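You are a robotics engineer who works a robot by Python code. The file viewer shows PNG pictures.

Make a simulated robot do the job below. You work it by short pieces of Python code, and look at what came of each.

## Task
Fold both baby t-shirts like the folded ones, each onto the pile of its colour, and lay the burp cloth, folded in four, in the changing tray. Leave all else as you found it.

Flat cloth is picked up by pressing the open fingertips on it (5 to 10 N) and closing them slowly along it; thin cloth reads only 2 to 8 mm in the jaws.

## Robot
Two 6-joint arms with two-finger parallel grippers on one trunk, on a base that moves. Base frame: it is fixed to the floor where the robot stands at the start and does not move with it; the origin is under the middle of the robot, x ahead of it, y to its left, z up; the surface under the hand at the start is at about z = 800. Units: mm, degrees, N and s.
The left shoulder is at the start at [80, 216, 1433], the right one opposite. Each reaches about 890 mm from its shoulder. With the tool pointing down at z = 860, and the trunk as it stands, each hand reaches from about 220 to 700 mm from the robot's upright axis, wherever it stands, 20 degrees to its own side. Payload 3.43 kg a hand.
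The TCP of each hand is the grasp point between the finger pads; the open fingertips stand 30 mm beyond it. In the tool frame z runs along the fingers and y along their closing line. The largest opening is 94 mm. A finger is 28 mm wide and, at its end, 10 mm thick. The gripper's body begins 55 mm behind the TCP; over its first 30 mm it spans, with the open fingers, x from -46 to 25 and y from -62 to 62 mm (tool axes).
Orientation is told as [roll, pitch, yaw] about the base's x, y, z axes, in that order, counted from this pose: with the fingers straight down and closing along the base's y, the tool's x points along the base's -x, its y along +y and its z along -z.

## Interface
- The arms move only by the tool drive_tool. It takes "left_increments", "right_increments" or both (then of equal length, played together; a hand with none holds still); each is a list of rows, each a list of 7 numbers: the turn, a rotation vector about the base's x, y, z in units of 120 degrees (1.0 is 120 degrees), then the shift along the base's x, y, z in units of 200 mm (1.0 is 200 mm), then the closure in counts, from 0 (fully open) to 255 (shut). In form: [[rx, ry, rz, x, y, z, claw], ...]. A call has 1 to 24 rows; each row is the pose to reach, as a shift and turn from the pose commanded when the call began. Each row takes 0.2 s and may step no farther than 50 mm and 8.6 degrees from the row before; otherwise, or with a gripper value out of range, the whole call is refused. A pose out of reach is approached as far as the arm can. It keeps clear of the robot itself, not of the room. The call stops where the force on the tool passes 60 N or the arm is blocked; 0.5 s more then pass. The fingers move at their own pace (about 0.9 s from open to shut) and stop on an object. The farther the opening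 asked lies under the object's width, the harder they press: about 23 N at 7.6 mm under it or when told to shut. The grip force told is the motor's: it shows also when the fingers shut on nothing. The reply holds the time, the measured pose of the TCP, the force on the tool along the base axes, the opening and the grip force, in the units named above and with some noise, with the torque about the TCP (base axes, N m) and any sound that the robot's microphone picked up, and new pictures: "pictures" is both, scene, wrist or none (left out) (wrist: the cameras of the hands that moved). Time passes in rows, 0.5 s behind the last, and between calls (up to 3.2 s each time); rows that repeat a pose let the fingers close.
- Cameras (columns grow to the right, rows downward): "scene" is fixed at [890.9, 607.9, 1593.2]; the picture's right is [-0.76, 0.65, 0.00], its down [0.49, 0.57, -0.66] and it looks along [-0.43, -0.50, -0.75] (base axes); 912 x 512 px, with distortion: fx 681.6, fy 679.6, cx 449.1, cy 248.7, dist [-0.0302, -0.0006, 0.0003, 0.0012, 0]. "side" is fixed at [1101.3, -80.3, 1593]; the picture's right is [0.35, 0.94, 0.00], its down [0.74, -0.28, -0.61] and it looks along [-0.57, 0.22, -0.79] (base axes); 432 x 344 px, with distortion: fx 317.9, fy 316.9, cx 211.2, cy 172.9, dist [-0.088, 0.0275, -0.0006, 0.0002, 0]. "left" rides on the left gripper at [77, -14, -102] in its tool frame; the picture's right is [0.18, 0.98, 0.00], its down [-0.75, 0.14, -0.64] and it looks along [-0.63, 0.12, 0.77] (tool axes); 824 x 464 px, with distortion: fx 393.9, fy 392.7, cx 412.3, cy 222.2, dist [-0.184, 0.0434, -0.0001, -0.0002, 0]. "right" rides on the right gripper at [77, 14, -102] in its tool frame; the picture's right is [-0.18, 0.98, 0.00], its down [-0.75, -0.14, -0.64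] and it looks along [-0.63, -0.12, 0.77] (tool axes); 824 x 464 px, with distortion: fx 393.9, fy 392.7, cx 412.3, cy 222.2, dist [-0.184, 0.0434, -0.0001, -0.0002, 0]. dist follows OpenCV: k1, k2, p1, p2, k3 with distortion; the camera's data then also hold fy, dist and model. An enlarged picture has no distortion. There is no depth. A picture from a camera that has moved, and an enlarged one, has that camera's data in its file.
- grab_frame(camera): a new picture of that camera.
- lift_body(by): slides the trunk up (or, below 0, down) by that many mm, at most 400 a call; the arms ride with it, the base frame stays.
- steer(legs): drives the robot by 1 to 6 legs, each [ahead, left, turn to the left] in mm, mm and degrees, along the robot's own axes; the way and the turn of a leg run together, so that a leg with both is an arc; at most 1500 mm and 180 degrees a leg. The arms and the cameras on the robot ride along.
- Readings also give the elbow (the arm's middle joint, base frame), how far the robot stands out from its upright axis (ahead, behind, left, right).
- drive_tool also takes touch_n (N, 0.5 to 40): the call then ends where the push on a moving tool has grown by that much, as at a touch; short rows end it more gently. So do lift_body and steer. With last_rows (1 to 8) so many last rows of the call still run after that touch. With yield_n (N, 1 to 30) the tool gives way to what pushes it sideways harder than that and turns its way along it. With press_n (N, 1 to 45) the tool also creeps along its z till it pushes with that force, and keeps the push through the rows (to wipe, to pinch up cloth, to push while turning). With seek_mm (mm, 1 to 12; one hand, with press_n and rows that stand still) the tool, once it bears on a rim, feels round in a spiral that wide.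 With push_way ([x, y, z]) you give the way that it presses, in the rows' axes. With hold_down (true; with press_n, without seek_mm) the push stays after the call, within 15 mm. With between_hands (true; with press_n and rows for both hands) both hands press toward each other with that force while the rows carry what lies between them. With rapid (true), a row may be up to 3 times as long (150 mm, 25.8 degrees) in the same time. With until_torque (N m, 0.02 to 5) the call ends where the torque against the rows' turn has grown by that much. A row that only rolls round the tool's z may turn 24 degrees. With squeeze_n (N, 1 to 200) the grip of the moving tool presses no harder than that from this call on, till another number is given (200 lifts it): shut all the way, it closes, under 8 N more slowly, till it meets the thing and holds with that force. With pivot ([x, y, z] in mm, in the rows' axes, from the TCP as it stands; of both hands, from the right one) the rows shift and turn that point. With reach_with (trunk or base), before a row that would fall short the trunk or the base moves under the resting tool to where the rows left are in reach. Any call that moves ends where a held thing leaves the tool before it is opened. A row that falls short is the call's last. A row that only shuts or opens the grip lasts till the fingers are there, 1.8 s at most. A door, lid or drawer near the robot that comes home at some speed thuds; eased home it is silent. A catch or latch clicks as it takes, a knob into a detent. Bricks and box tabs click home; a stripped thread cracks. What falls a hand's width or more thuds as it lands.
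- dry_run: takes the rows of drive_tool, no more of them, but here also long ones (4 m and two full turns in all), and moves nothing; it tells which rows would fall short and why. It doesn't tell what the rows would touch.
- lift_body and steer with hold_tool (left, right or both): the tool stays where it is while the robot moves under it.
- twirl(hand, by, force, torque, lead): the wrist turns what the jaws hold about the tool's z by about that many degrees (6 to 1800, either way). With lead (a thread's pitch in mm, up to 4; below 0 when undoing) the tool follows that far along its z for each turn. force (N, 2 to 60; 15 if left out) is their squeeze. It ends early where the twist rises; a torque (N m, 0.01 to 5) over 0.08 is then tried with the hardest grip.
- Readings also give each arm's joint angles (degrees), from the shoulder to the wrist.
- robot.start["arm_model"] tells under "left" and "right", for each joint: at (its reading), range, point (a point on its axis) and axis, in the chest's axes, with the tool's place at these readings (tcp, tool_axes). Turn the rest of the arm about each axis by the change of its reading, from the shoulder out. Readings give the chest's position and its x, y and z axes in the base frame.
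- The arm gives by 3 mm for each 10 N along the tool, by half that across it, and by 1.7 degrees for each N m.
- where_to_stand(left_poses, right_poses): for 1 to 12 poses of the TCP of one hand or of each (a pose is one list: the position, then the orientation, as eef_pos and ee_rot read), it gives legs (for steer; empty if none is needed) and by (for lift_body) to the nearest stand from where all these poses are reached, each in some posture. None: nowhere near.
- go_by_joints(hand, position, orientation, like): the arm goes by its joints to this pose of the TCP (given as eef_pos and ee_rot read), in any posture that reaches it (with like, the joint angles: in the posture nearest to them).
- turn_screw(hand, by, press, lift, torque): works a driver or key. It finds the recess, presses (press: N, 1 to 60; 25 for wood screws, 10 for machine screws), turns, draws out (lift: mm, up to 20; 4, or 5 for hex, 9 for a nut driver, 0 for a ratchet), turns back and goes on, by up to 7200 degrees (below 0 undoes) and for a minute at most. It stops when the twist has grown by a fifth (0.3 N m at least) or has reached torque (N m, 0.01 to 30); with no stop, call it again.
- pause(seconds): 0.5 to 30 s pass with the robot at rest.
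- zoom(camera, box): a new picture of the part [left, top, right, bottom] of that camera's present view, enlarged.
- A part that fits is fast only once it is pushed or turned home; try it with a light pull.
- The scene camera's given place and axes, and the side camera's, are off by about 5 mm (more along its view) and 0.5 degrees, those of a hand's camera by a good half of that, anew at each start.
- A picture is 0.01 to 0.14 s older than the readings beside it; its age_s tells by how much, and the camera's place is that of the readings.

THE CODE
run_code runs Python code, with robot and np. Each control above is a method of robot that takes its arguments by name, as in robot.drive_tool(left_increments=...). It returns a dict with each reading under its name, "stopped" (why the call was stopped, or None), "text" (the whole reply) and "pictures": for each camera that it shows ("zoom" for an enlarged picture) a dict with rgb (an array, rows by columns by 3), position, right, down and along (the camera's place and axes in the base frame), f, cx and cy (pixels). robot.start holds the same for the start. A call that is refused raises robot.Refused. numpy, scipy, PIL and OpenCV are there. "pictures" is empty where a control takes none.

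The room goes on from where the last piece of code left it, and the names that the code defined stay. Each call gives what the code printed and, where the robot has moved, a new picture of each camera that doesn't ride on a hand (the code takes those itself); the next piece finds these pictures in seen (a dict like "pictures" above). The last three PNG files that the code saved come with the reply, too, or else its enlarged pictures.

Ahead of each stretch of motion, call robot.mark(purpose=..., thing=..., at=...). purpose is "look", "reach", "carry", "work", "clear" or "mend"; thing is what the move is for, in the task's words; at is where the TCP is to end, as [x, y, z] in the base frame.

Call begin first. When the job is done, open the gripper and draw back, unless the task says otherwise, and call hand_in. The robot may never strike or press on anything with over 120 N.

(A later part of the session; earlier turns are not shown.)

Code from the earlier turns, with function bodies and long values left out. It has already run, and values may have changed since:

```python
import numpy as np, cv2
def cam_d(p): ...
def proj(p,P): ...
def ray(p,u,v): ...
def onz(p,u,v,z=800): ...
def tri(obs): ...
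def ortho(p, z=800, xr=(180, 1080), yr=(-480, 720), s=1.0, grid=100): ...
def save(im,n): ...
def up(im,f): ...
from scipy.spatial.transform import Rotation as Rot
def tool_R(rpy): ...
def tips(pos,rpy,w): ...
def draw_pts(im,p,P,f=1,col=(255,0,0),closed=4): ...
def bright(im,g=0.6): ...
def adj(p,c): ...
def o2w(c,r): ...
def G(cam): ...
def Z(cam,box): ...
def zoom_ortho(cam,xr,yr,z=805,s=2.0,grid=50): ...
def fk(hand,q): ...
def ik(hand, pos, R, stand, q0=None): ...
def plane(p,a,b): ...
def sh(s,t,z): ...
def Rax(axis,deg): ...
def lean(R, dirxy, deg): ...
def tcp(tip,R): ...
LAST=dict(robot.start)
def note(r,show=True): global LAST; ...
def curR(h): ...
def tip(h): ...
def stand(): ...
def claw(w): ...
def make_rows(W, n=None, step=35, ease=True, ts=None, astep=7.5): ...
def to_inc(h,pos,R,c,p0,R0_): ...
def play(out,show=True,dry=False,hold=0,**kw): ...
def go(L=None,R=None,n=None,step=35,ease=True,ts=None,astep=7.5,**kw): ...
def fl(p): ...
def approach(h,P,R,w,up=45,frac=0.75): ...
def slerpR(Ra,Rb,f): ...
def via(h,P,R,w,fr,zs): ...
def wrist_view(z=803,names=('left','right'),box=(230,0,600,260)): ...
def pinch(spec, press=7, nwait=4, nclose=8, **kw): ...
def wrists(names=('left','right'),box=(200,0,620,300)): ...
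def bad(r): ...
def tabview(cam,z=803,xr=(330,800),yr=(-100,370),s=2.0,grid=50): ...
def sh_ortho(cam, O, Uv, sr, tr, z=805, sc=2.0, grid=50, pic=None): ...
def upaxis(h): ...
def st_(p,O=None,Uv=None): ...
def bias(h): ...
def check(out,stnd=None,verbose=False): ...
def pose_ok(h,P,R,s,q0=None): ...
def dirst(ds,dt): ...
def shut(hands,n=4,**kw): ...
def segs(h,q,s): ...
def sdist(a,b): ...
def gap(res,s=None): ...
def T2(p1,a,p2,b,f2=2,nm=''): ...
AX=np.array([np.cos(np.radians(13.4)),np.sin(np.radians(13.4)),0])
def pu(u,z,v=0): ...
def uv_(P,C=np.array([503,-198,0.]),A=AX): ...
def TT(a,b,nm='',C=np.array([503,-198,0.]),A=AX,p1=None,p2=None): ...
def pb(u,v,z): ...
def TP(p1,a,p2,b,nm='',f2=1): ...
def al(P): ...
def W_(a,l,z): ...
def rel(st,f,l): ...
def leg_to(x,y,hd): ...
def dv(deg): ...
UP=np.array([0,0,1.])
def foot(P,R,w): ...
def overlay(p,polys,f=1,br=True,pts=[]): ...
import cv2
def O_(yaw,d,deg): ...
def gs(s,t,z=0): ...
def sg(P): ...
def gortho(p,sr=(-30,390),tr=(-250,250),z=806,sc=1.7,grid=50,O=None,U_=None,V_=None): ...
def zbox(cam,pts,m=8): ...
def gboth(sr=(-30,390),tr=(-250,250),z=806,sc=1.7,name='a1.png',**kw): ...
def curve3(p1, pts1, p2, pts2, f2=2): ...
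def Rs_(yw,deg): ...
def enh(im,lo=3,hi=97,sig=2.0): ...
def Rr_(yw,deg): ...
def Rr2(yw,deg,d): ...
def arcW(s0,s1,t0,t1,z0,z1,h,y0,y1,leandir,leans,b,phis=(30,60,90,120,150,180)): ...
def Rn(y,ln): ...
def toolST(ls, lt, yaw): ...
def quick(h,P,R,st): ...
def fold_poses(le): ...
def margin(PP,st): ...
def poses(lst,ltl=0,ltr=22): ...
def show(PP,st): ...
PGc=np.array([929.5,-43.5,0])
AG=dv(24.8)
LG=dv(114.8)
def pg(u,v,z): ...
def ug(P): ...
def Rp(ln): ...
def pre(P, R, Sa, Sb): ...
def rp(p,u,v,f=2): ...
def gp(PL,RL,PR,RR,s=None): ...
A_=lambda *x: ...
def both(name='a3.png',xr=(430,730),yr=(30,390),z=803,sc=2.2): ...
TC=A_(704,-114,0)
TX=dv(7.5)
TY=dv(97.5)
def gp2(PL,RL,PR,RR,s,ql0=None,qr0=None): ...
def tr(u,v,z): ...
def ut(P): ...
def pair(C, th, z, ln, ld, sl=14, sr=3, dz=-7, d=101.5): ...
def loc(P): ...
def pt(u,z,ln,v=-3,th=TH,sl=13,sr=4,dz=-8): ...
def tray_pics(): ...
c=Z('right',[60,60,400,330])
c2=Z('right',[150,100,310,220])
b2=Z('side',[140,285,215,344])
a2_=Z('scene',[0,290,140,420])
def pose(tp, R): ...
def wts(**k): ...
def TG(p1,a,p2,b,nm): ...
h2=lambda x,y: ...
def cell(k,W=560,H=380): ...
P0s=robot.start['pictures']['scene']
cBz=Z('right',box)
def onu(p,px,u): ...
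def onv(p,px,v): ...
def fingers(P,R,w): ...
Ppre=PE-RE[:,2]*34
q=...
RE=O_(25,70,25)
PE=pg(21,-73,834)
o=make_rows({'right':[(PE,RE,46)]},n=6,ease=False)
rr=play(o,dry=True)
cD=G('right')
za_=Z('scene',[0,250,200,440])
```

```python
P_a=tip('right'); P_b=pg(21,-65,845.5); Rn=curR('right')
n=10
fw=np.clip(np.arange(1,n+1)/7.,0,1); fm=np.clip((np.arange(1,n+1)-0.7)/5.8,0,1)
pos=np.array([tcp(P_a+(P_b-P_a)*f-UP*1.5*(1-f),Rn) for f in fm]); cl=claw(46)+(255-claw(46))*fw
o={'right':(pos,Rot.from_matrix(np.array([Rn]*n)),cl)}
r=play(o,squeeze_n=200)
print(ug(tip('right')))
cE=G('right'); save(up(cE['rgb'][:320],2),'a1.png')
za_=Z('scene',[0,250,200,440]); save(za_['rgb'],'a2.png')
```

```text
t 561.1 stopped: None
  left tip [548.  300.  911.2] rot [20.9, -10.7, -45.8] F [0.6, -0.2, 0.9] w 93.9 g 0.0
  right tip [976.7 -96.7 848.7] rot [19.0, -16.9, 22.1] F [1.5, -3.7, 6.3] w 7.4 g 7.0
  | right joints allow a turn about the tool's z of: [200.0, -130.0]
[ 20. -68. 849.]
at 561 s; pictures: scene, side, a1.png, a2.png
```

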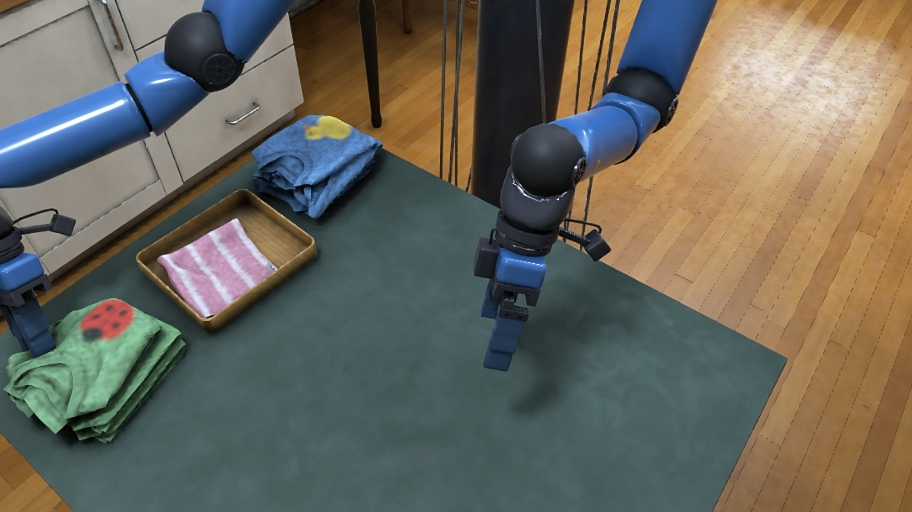

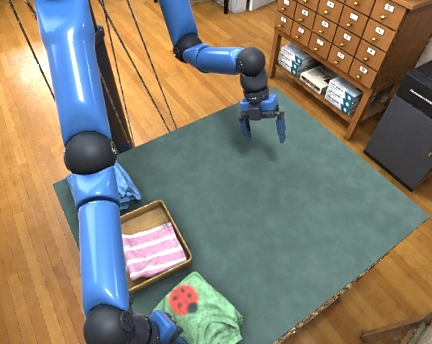

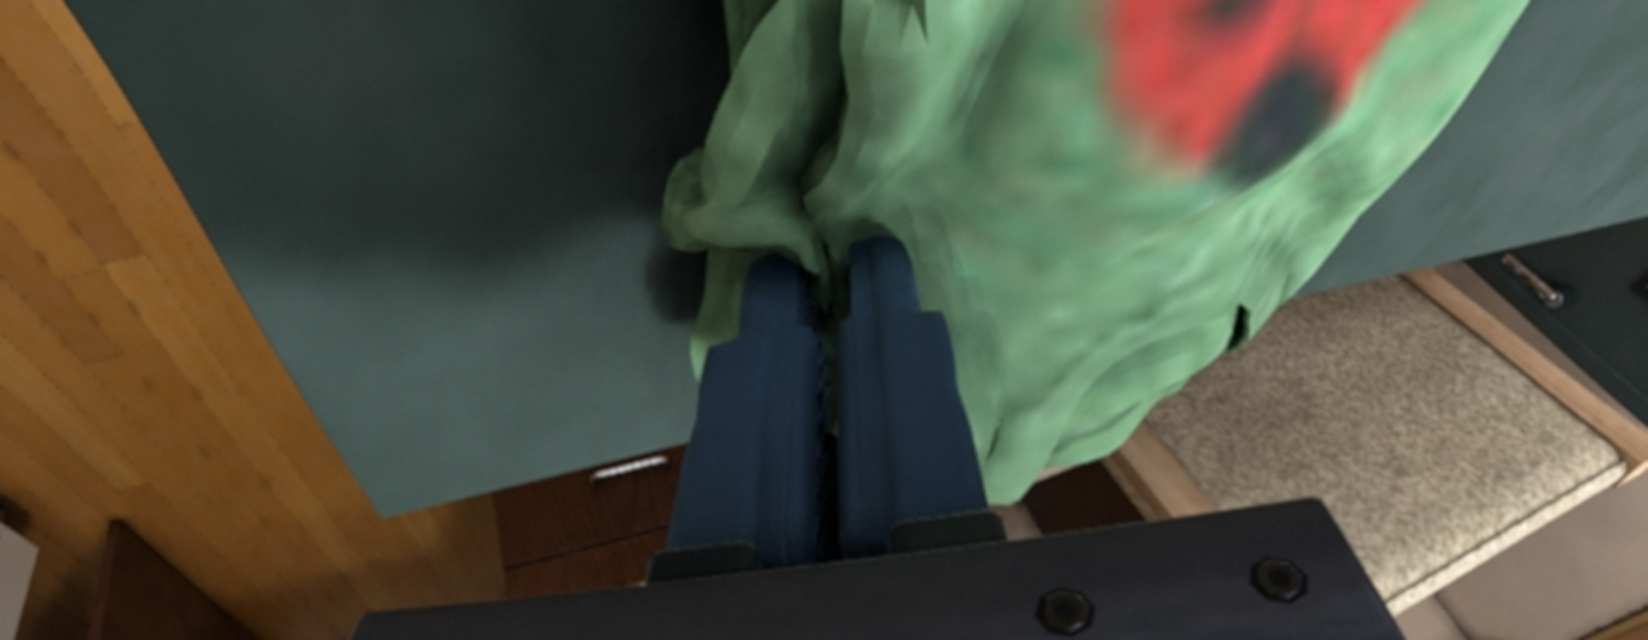

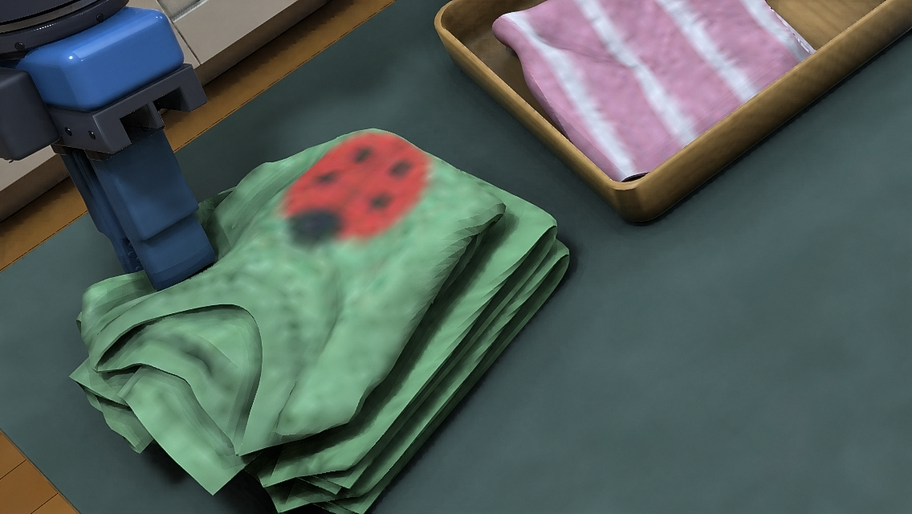

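```python
o=make_rows({'right':[(pg(19,-66,872),None,0),(pg(14,-52,905),None,0)]},step=13)
r=play(o)
print(ug(tip('right')))
cF=G('right'); save(up(cF['rgb'][:320],2),'a1.png')
za_=Z('scene',[0,250,200,440]); save(za_['rgb'],'a2.png')
zd_=Z('side',[125,254,255,344]); save(up(zd_['rgb'],2),'a3.png')
```

```text
t 562.9 stopped: None
  left tip [549.8 299.9 910. ] rot [20.9, -10.7, -45.8] F [0.1, -0.4, -0.3] w 93.9 g 0.0
  right tip [962.5 -82.2 900. ] rot [19.2, -16.7, 22.2] F [0.8, 0.2, -0.1] w 6.6 g 5.6
  | right joints allow a turn about the tool's z of: [200.0, -140.0]
[ 14. -49. 900.]
at 563 s; pictures: scene, side, a1.png, a2.png, a3.png
```

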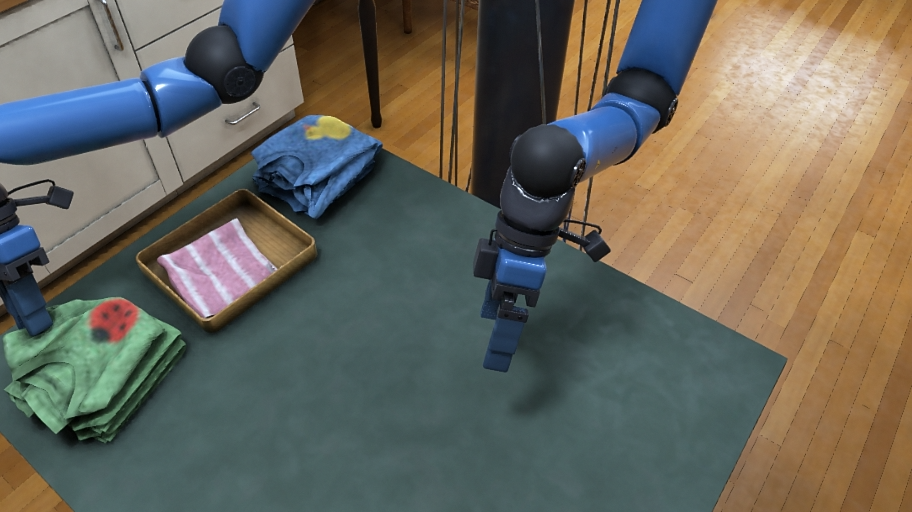

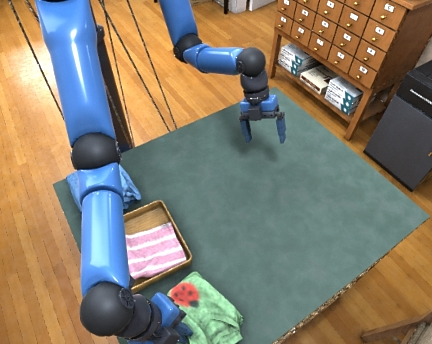

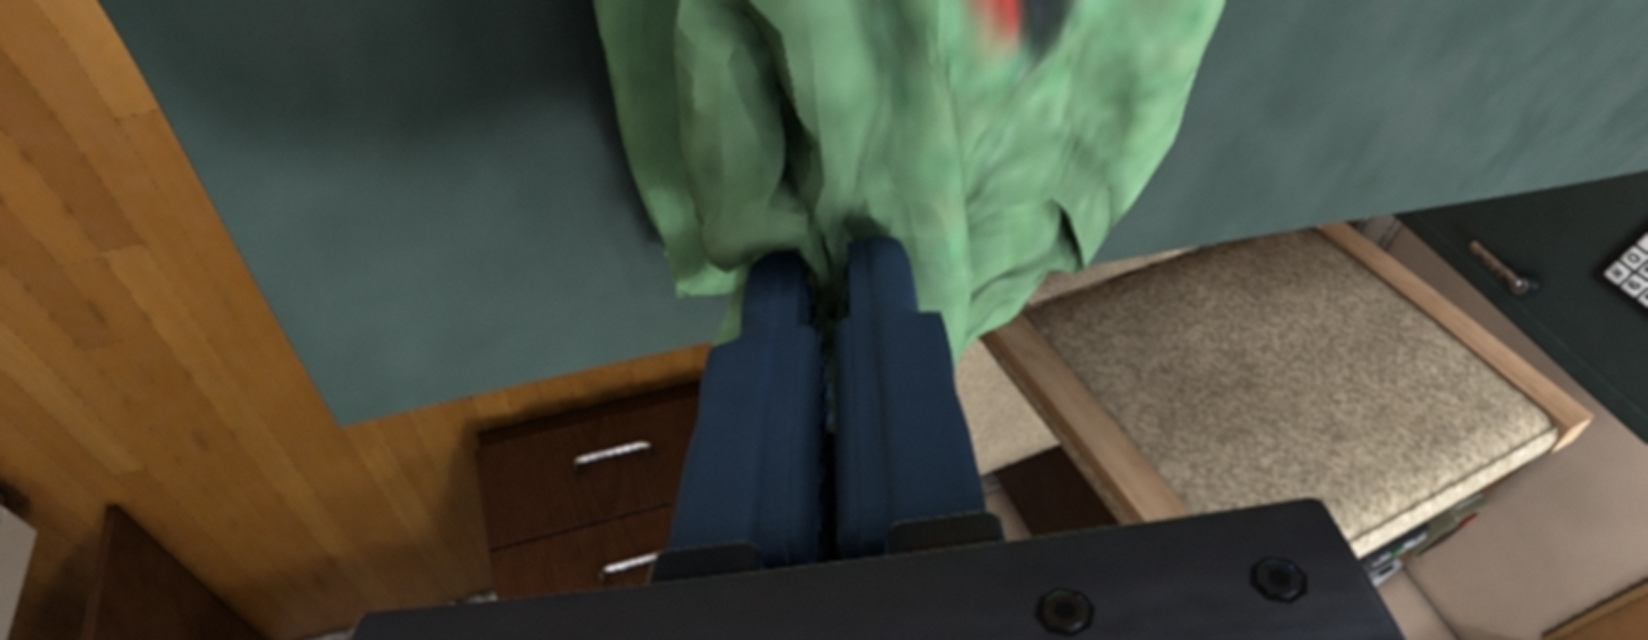

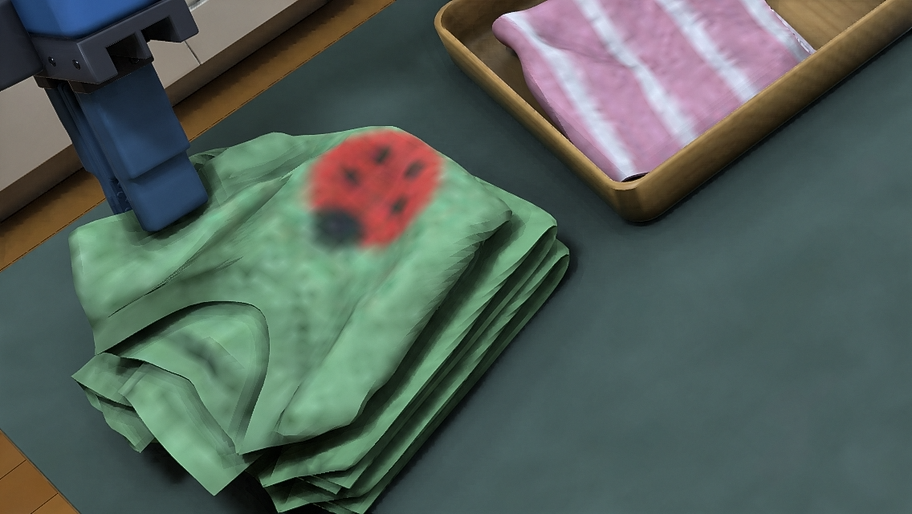

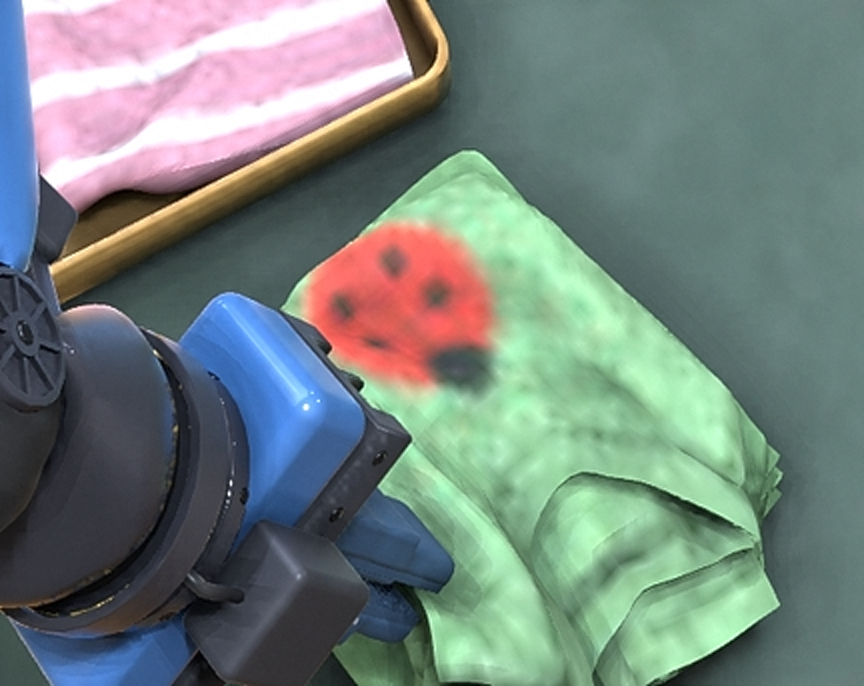

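```python
cFz=Z('right',[270,0,500,180]); save(up(np.uint8(255*(cFz['rgb']/255.)**0.85),2),'a1.png')
im=up(cF['rgb'][:260,230:640],4).copy()
for z,col in ((836,(255,255,0)),):
    for v in (-70,-50,-30,-10):
        q_=proj(cF,np.array([pg(u,v,z) for u in range(-40,91,10)]))
        for u,(x,y) in zip(range(-40,91,10),q_):
            cv2.circle(im,(int((x-230)*4),int(y*4)),3,col,-1)
            if u%40==0: cv2.putText(im,f'{u},{v}',(int((x-230)*4)+4,int(y*4)),0,0.45,col,1)
save(im,'a2.png'); print(ug(cF['position']))
```

```text
[ -99.  -74. 1001.]
at 563 s; pictures: a1.png, a2.png
```

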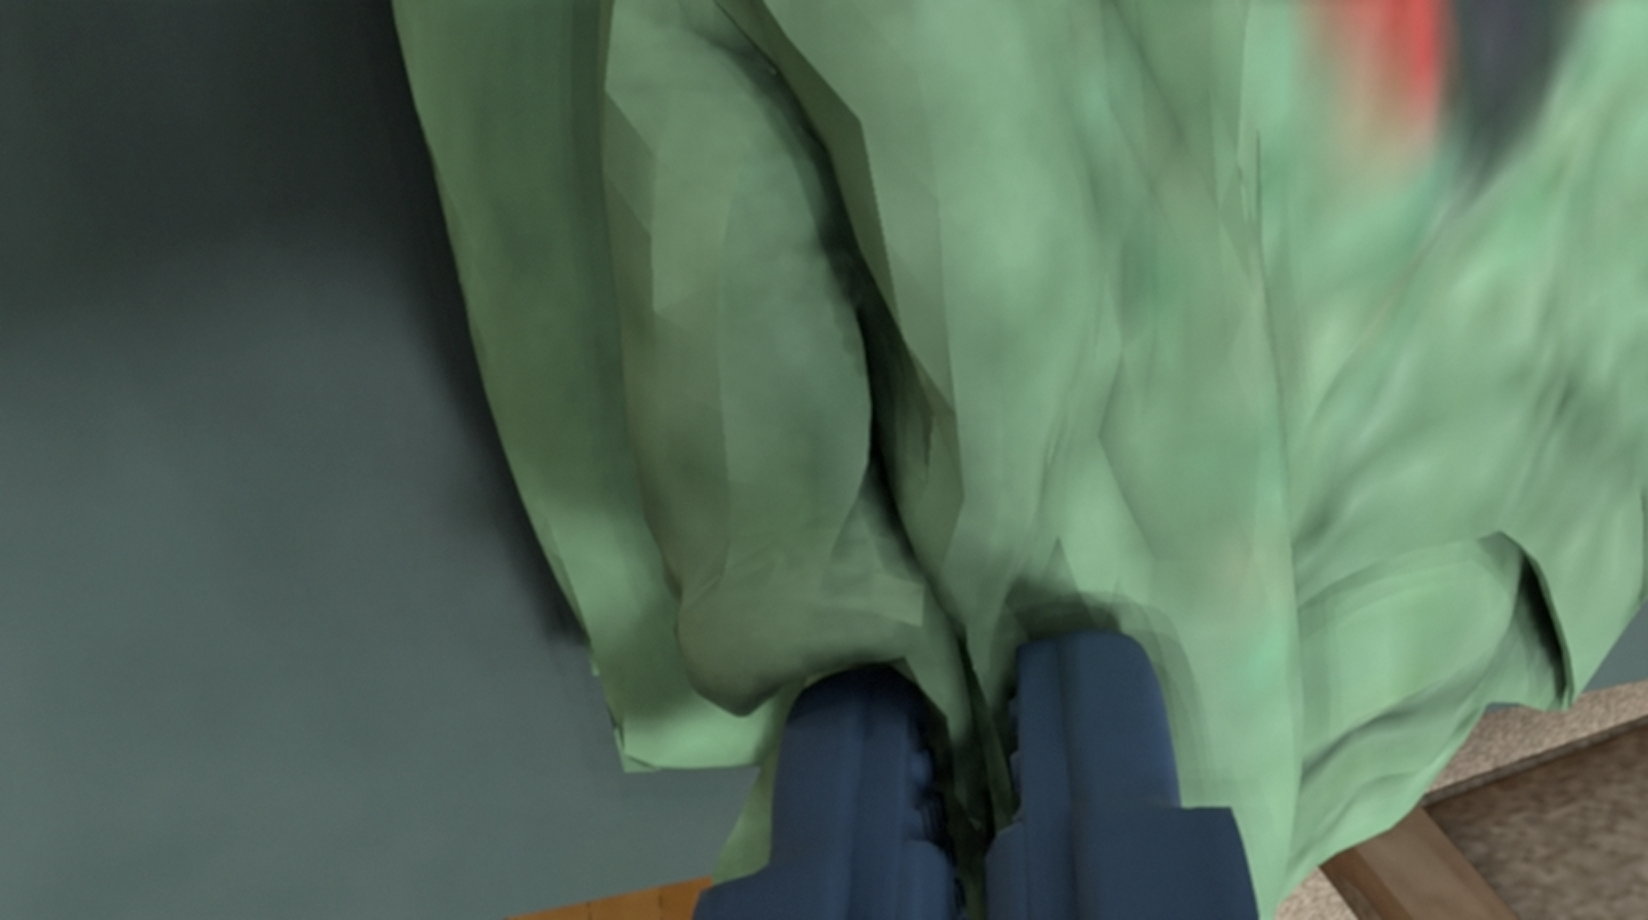

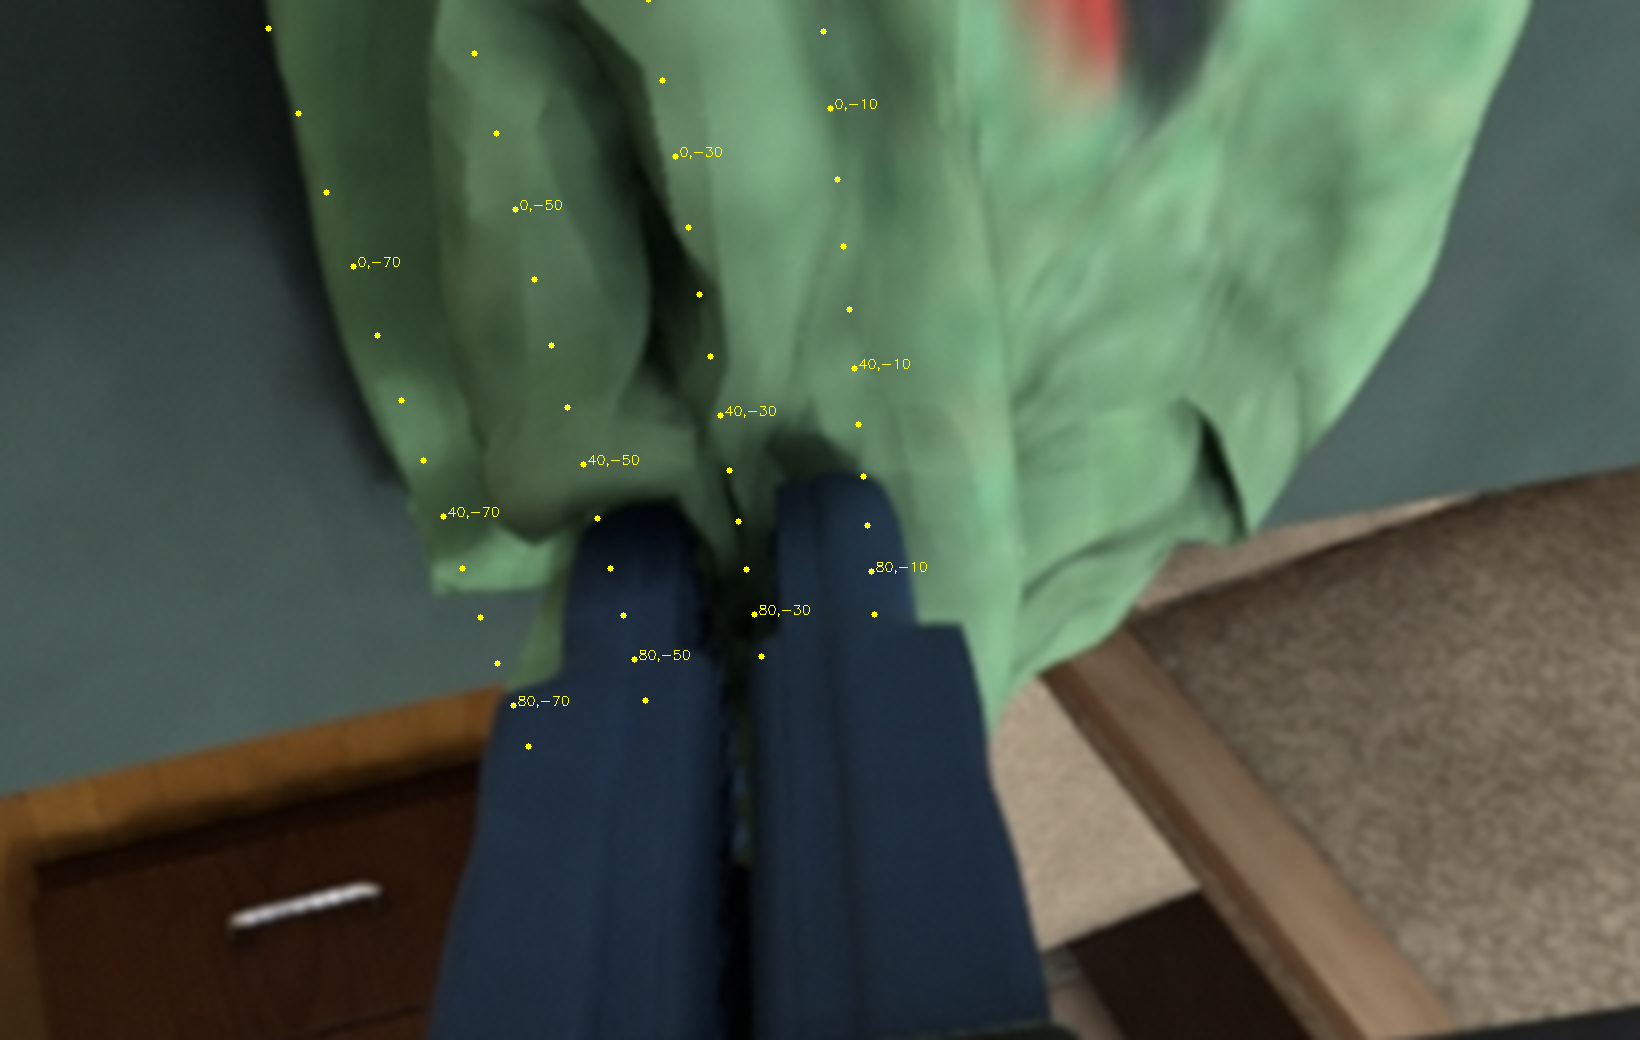

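```python
Pend=pg(20,-59,853)
robot.mark(purpose="work",thing="green t-shirt's sleeve, folded in under the shirt",at=[float(x) for x in tcp(Pend,curR('right'))])
o=make_rows({'right':[(pg(13,-28,899),None,0),(pg(14,-22,882),None,0),(pg(17,-38,870),None,0),(pg(19,-53,860),None,0),(Pend,None,0)]},step=10)
check(o)
r=play(o)
print(ug(tip('right')))
cG=G('right'); save(up(cG['rgb'][:320],2),'a1.png')
za_=Z('scene',[0,250,200,440]); save(za_['rgb'],'a2.png')
```

```text
right err 0.0 min [ 53.  37.   0.  45.  24. -94. -33.] max [ 56.  43.   0.  63.  25. -83. -25.] elbow z 1086.0
t 565.8 stopped: None
  left tip [548.8 300.5 910.5] rot [20.9, -10.7, -45.8] F [-0.5, -0.4, 0.8] w 93.9 g 0.1
  right tip [970.6 -89.7 854.6] rot [19.3, -16.8, 22.2] F [-1.3, 0.3, 2.7] w 7.0 g 5.8
  | right joints allow a turn about the tool's z of: [200.0, -140.0]
[ 18. -59. 855.]
at 566 s; pictures: scene, side, a1.png, a2.png
```

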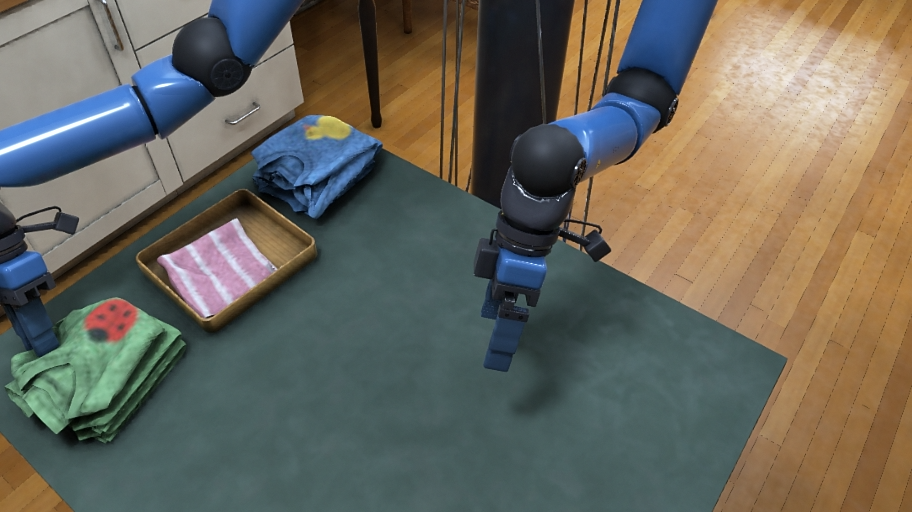

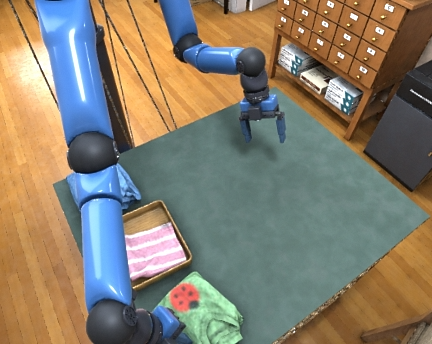

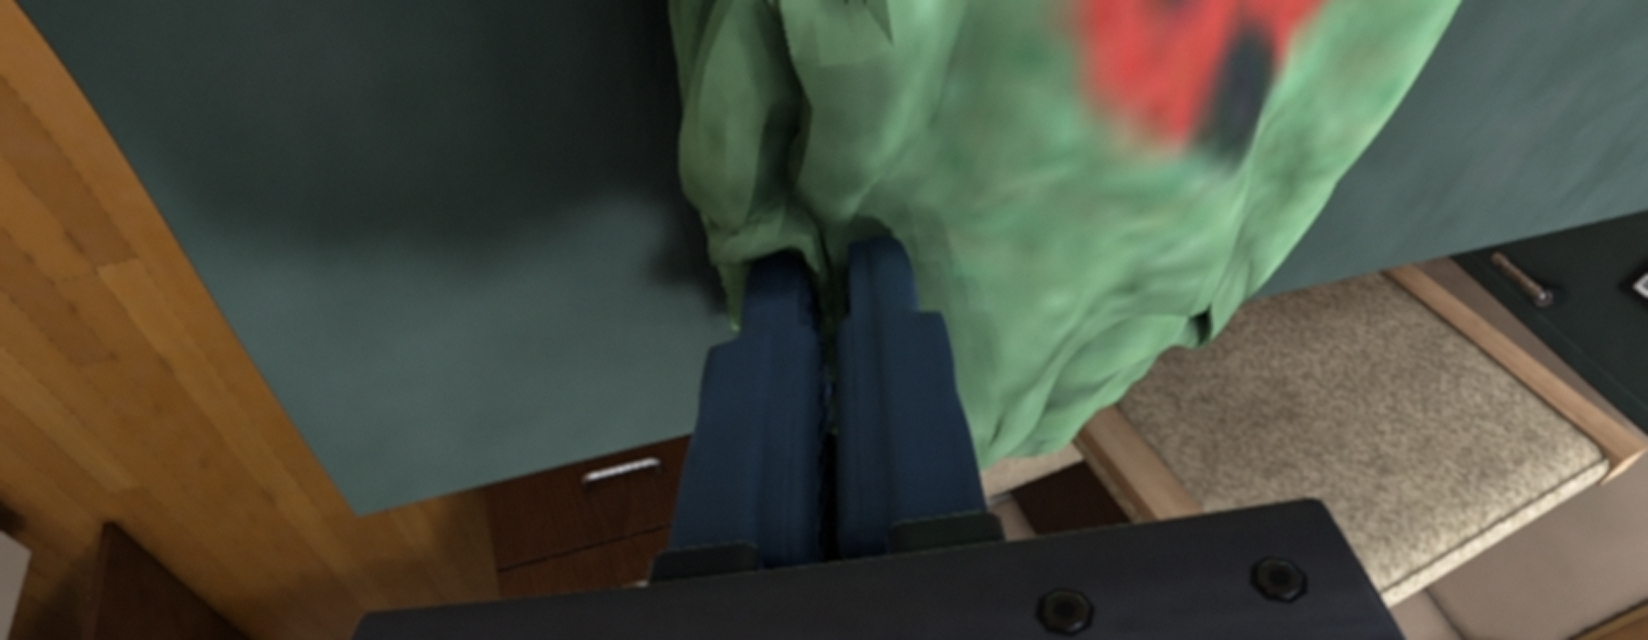

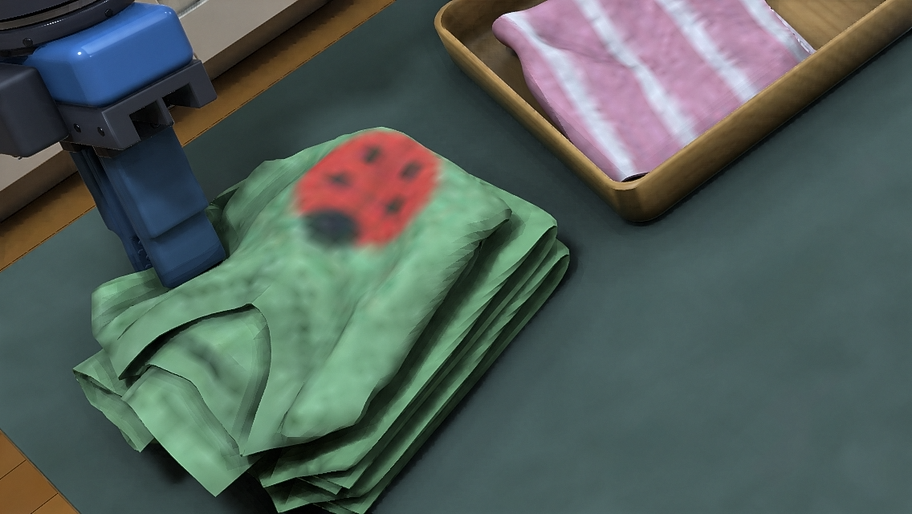

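```python
Pup=pg(8,-72,900)
robot.mark(purpose="clear",thing="green t-shirt",at=[float(x) for x in tcp(Pup,curR('right'))])
o=make_rows({'right':[(pg(18,-58,857),None,14),(pg(18,-57,859),None,19),(pg(17,-57,863),None,20),(pg(13,-61,880),None,22),(Pup,None,26)]},ts=[2,2,1.5,2,2],ease=False)
r=play(o)
print(ug(tip('right')))
cH=G('right'); save(up(cH['rgb'][:320],2),'a1.png')
za_=Z('scene',[0,250,200,440]); save(za_['rgb'],'a2.png')
```

```text
t 568.7 stopped: None
  left tip [549.3 300.4 910.4] rot [20.9, -10.7, -45.8] F [-0.4, 1.1, 0.6] w 93.9 g 0.0
  right tip [ 968.7 -105.8  896.6] rot [19.2, -16.9, 22.1] F [-0.6, 1.1, -0.3] w 29.1 g 0.1
  | right joints allow a turn about the tool's z of: [200.0, -140.0]
[  9. -73. 897.]
at 569 s; pictures: scene, side, a1.png, a2.png
```

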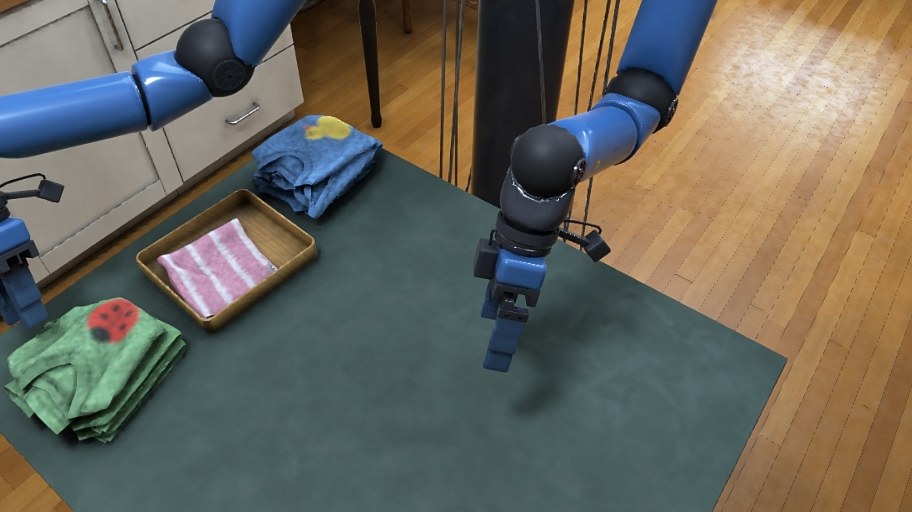

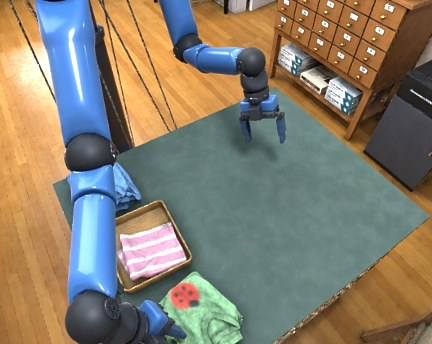

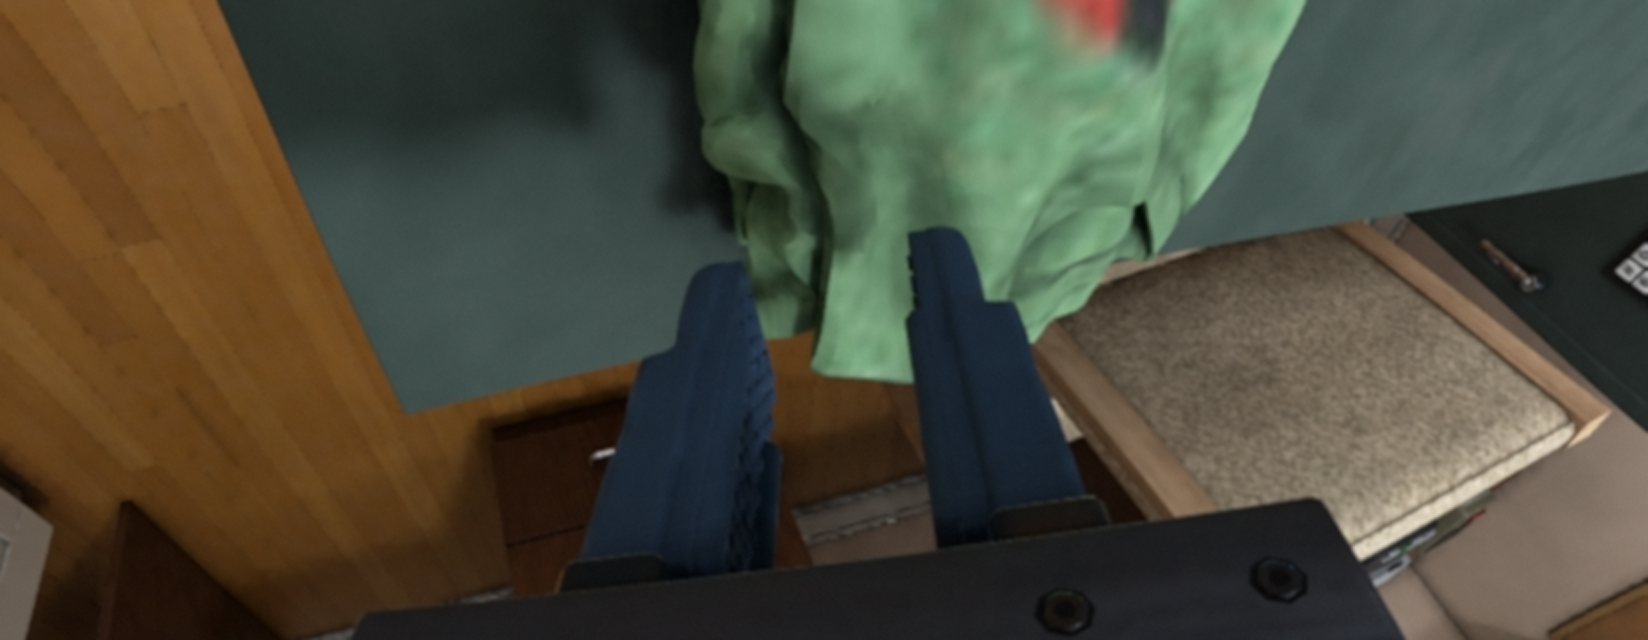

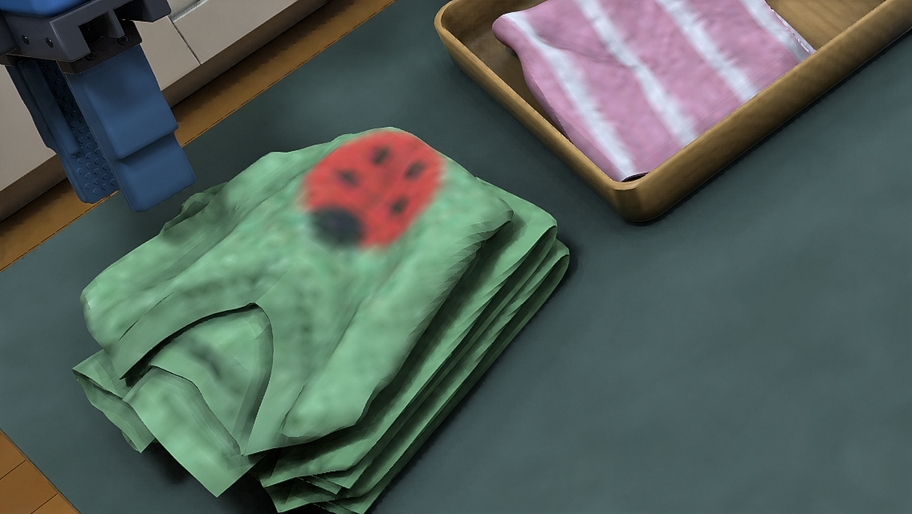

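```python
a,b=gboth(sr=(-130,130),tr=(-130,130),z=812,sc=3,name='a1.png',O=TC,U_=TX,V_=TY,grid=25)
BC=np.array([503,-198,0.]); print(AX); LX=np.array([-AX[1],AX[0],0])
pts=[BC+AX*u+LX*v+UP*z for u in (-125,125) for v in (-125,125) for z in (800,875)]
ba=Z('scene',zbox('scene',pts,2)); bb=Z('side',zbox('side',pts,2))
kw=dict(O=BC,U_=AX,V_=LX,grid=25)
save(np.vstack([np.hstack([gortho(p_,(-140,140),(-140,140),z,2,**kw) for p_ in (ba,bb,P0s)]) for z in (858,830)]),'a2.png')
save(up(b['rgb'],2),'a3.png')
s=G('scene')
for px in [(300,105),(150,215),(0,333)]: print(onz(s,*px,z=0).round(0))
```

```text
[0.97277588 0.2317479  0.        ]
[  -87. -1397.     0.]
[  613. -1209.     0.]
[ 1145. -1044.     0.]
at 569 s; pictures: a1.png, a2.png, a3.png
```

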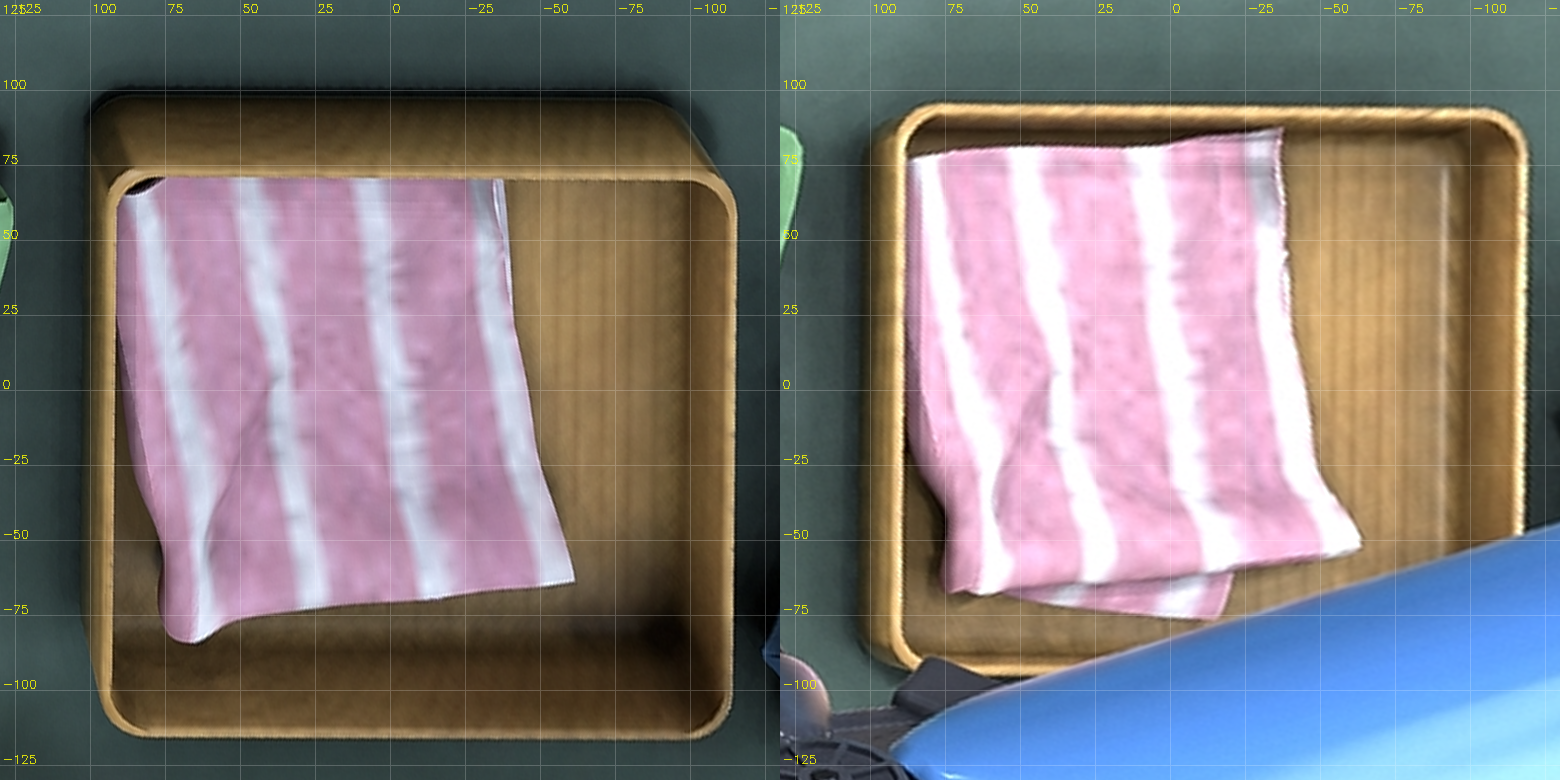

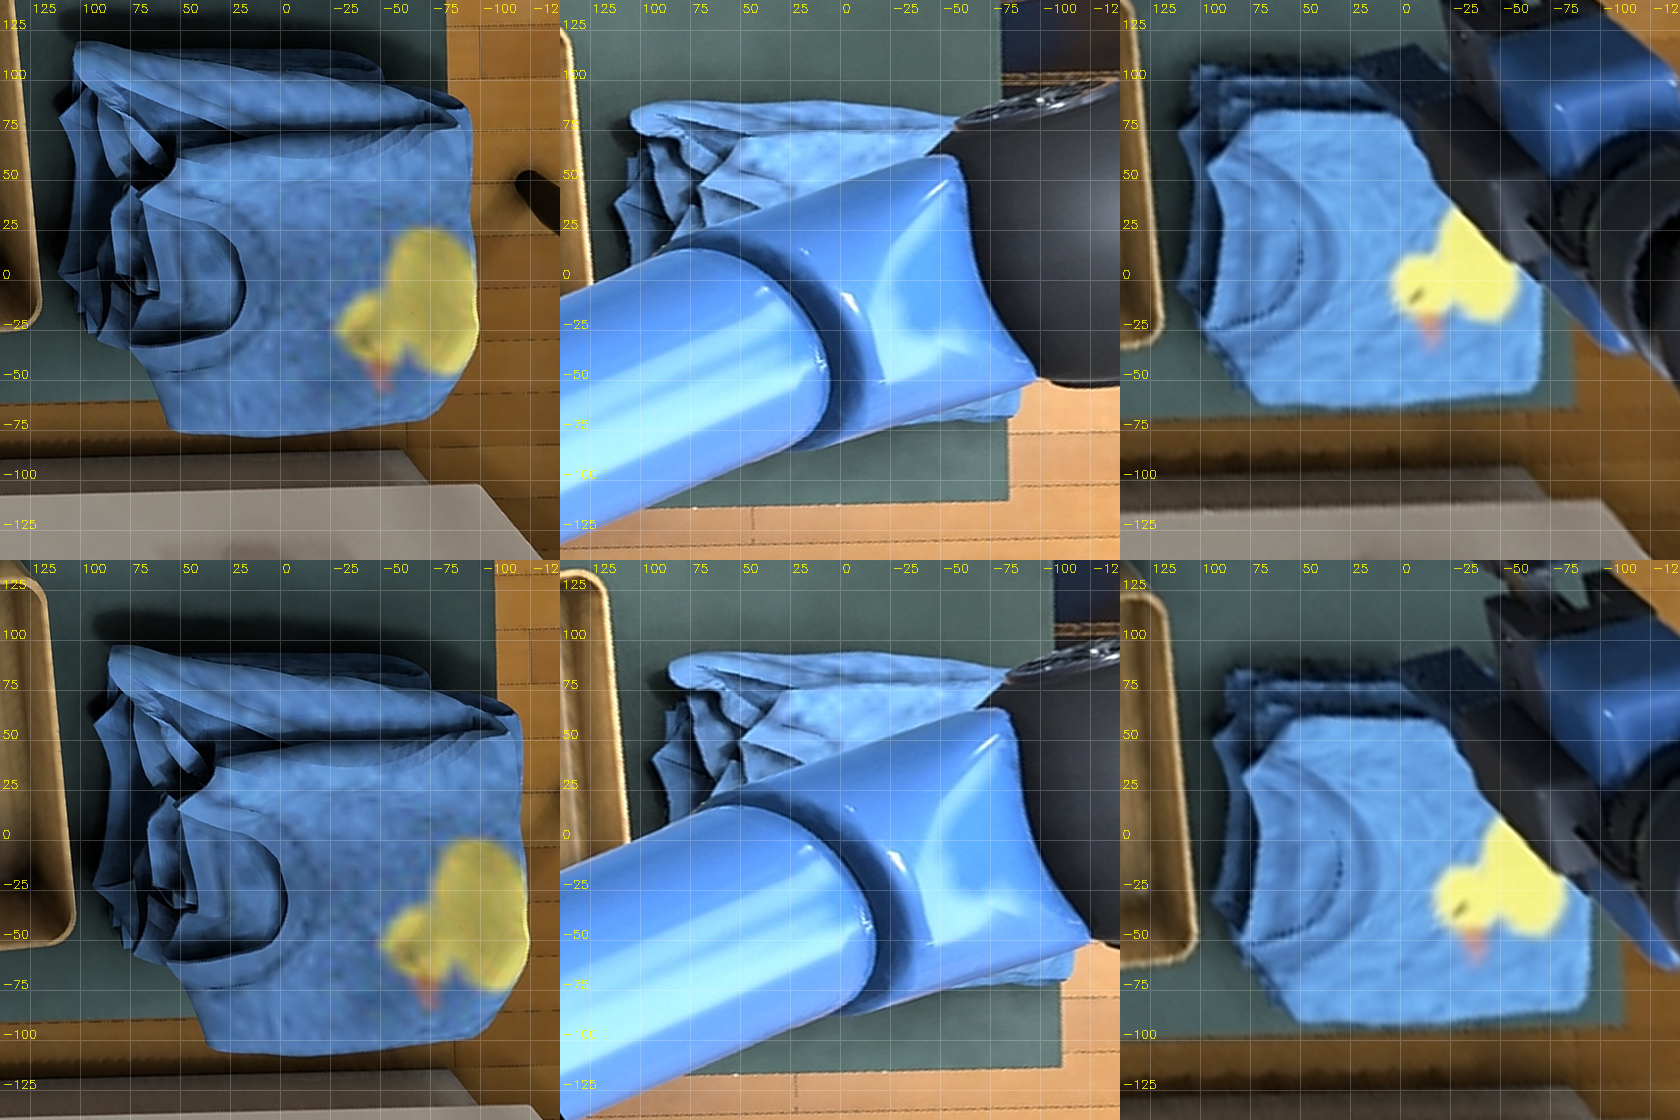

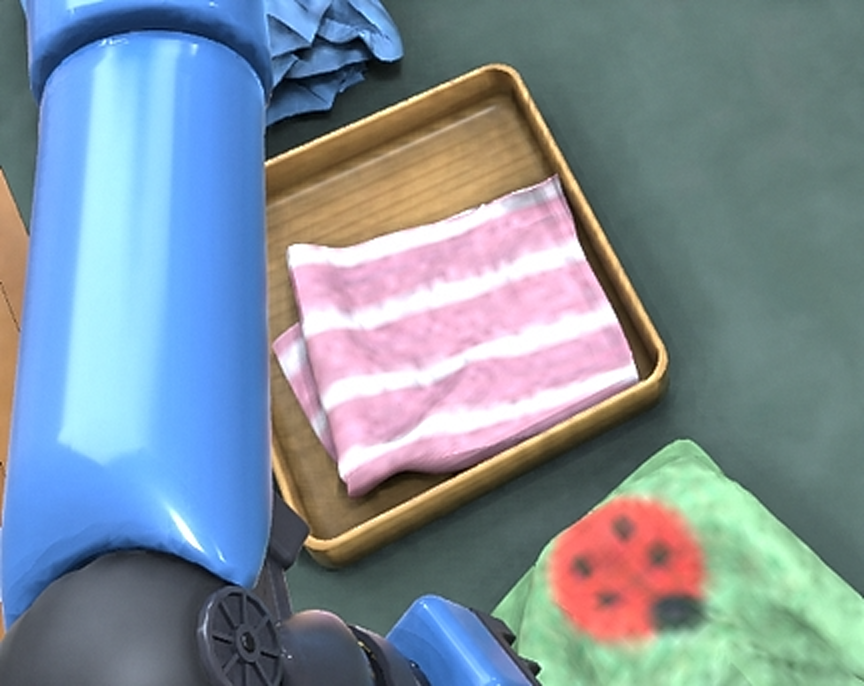

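```python
RS=O_(9,0,0); PS=tr(8,-47,809)
robot.mark(purpose="reach",thing="burp cloth's upper half",at=[float(x) for x in tcp(PS,RS)])
o=make_rows({'right':[(tr(150,-52,896),O_(16,40,14),12),(tr(45,-48,872),O_(11,10,6),4),(tr(8,-47,828),RS,2)]},step=36)
check(o); rr=play(o,dry=True)
if 'every row' in rr['text']:
    # a picture of the green pile's right side from where the hand passes
    n=len(o['right'][0])
    play(o)
    print(ut(tip('right')))
    cI=G('right'); save(up(cI['rgb'][:320],2),'a1.png')
    pts=[pg(u,v,z) for u in (-130,130) for v in (-130,130) for z in (800,880)]
    ga=Z('scene',zbox('scene',pts,2)); gb=Z('side',zbox('side',pts,2)); save(ga['rgb'],'a2.png'); save(up(gb['rgb'],2),'a3.png')
```

```text
right err 0.0 min [  56.    3.    0.   62.   -0. -111.  -28.] max [ 58.  38.   0. 110.  23. -94. -14.] elbow z 992.0
dry 10 rows: every row is in reach
t 572.2 stopped: None
  left tip [549.2 300.4 910.3] rot [20.9, -10.7, -45.8] F [0.7, 0.5, -0.2] w 93.9 g 0.1
  right tip [ 716.9 -157.   829.2] rot [-0.1, 0.3, 9.3] F [0.9, 0.2, 0.1] w 10.5 g 0.1
  | right joints allow a turn about the tool's z of: [180.0, -150.0]
[  7. -44. 829.]
at 572 s; pictures: scene, side, a1.png, a2.png, a3.png
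```

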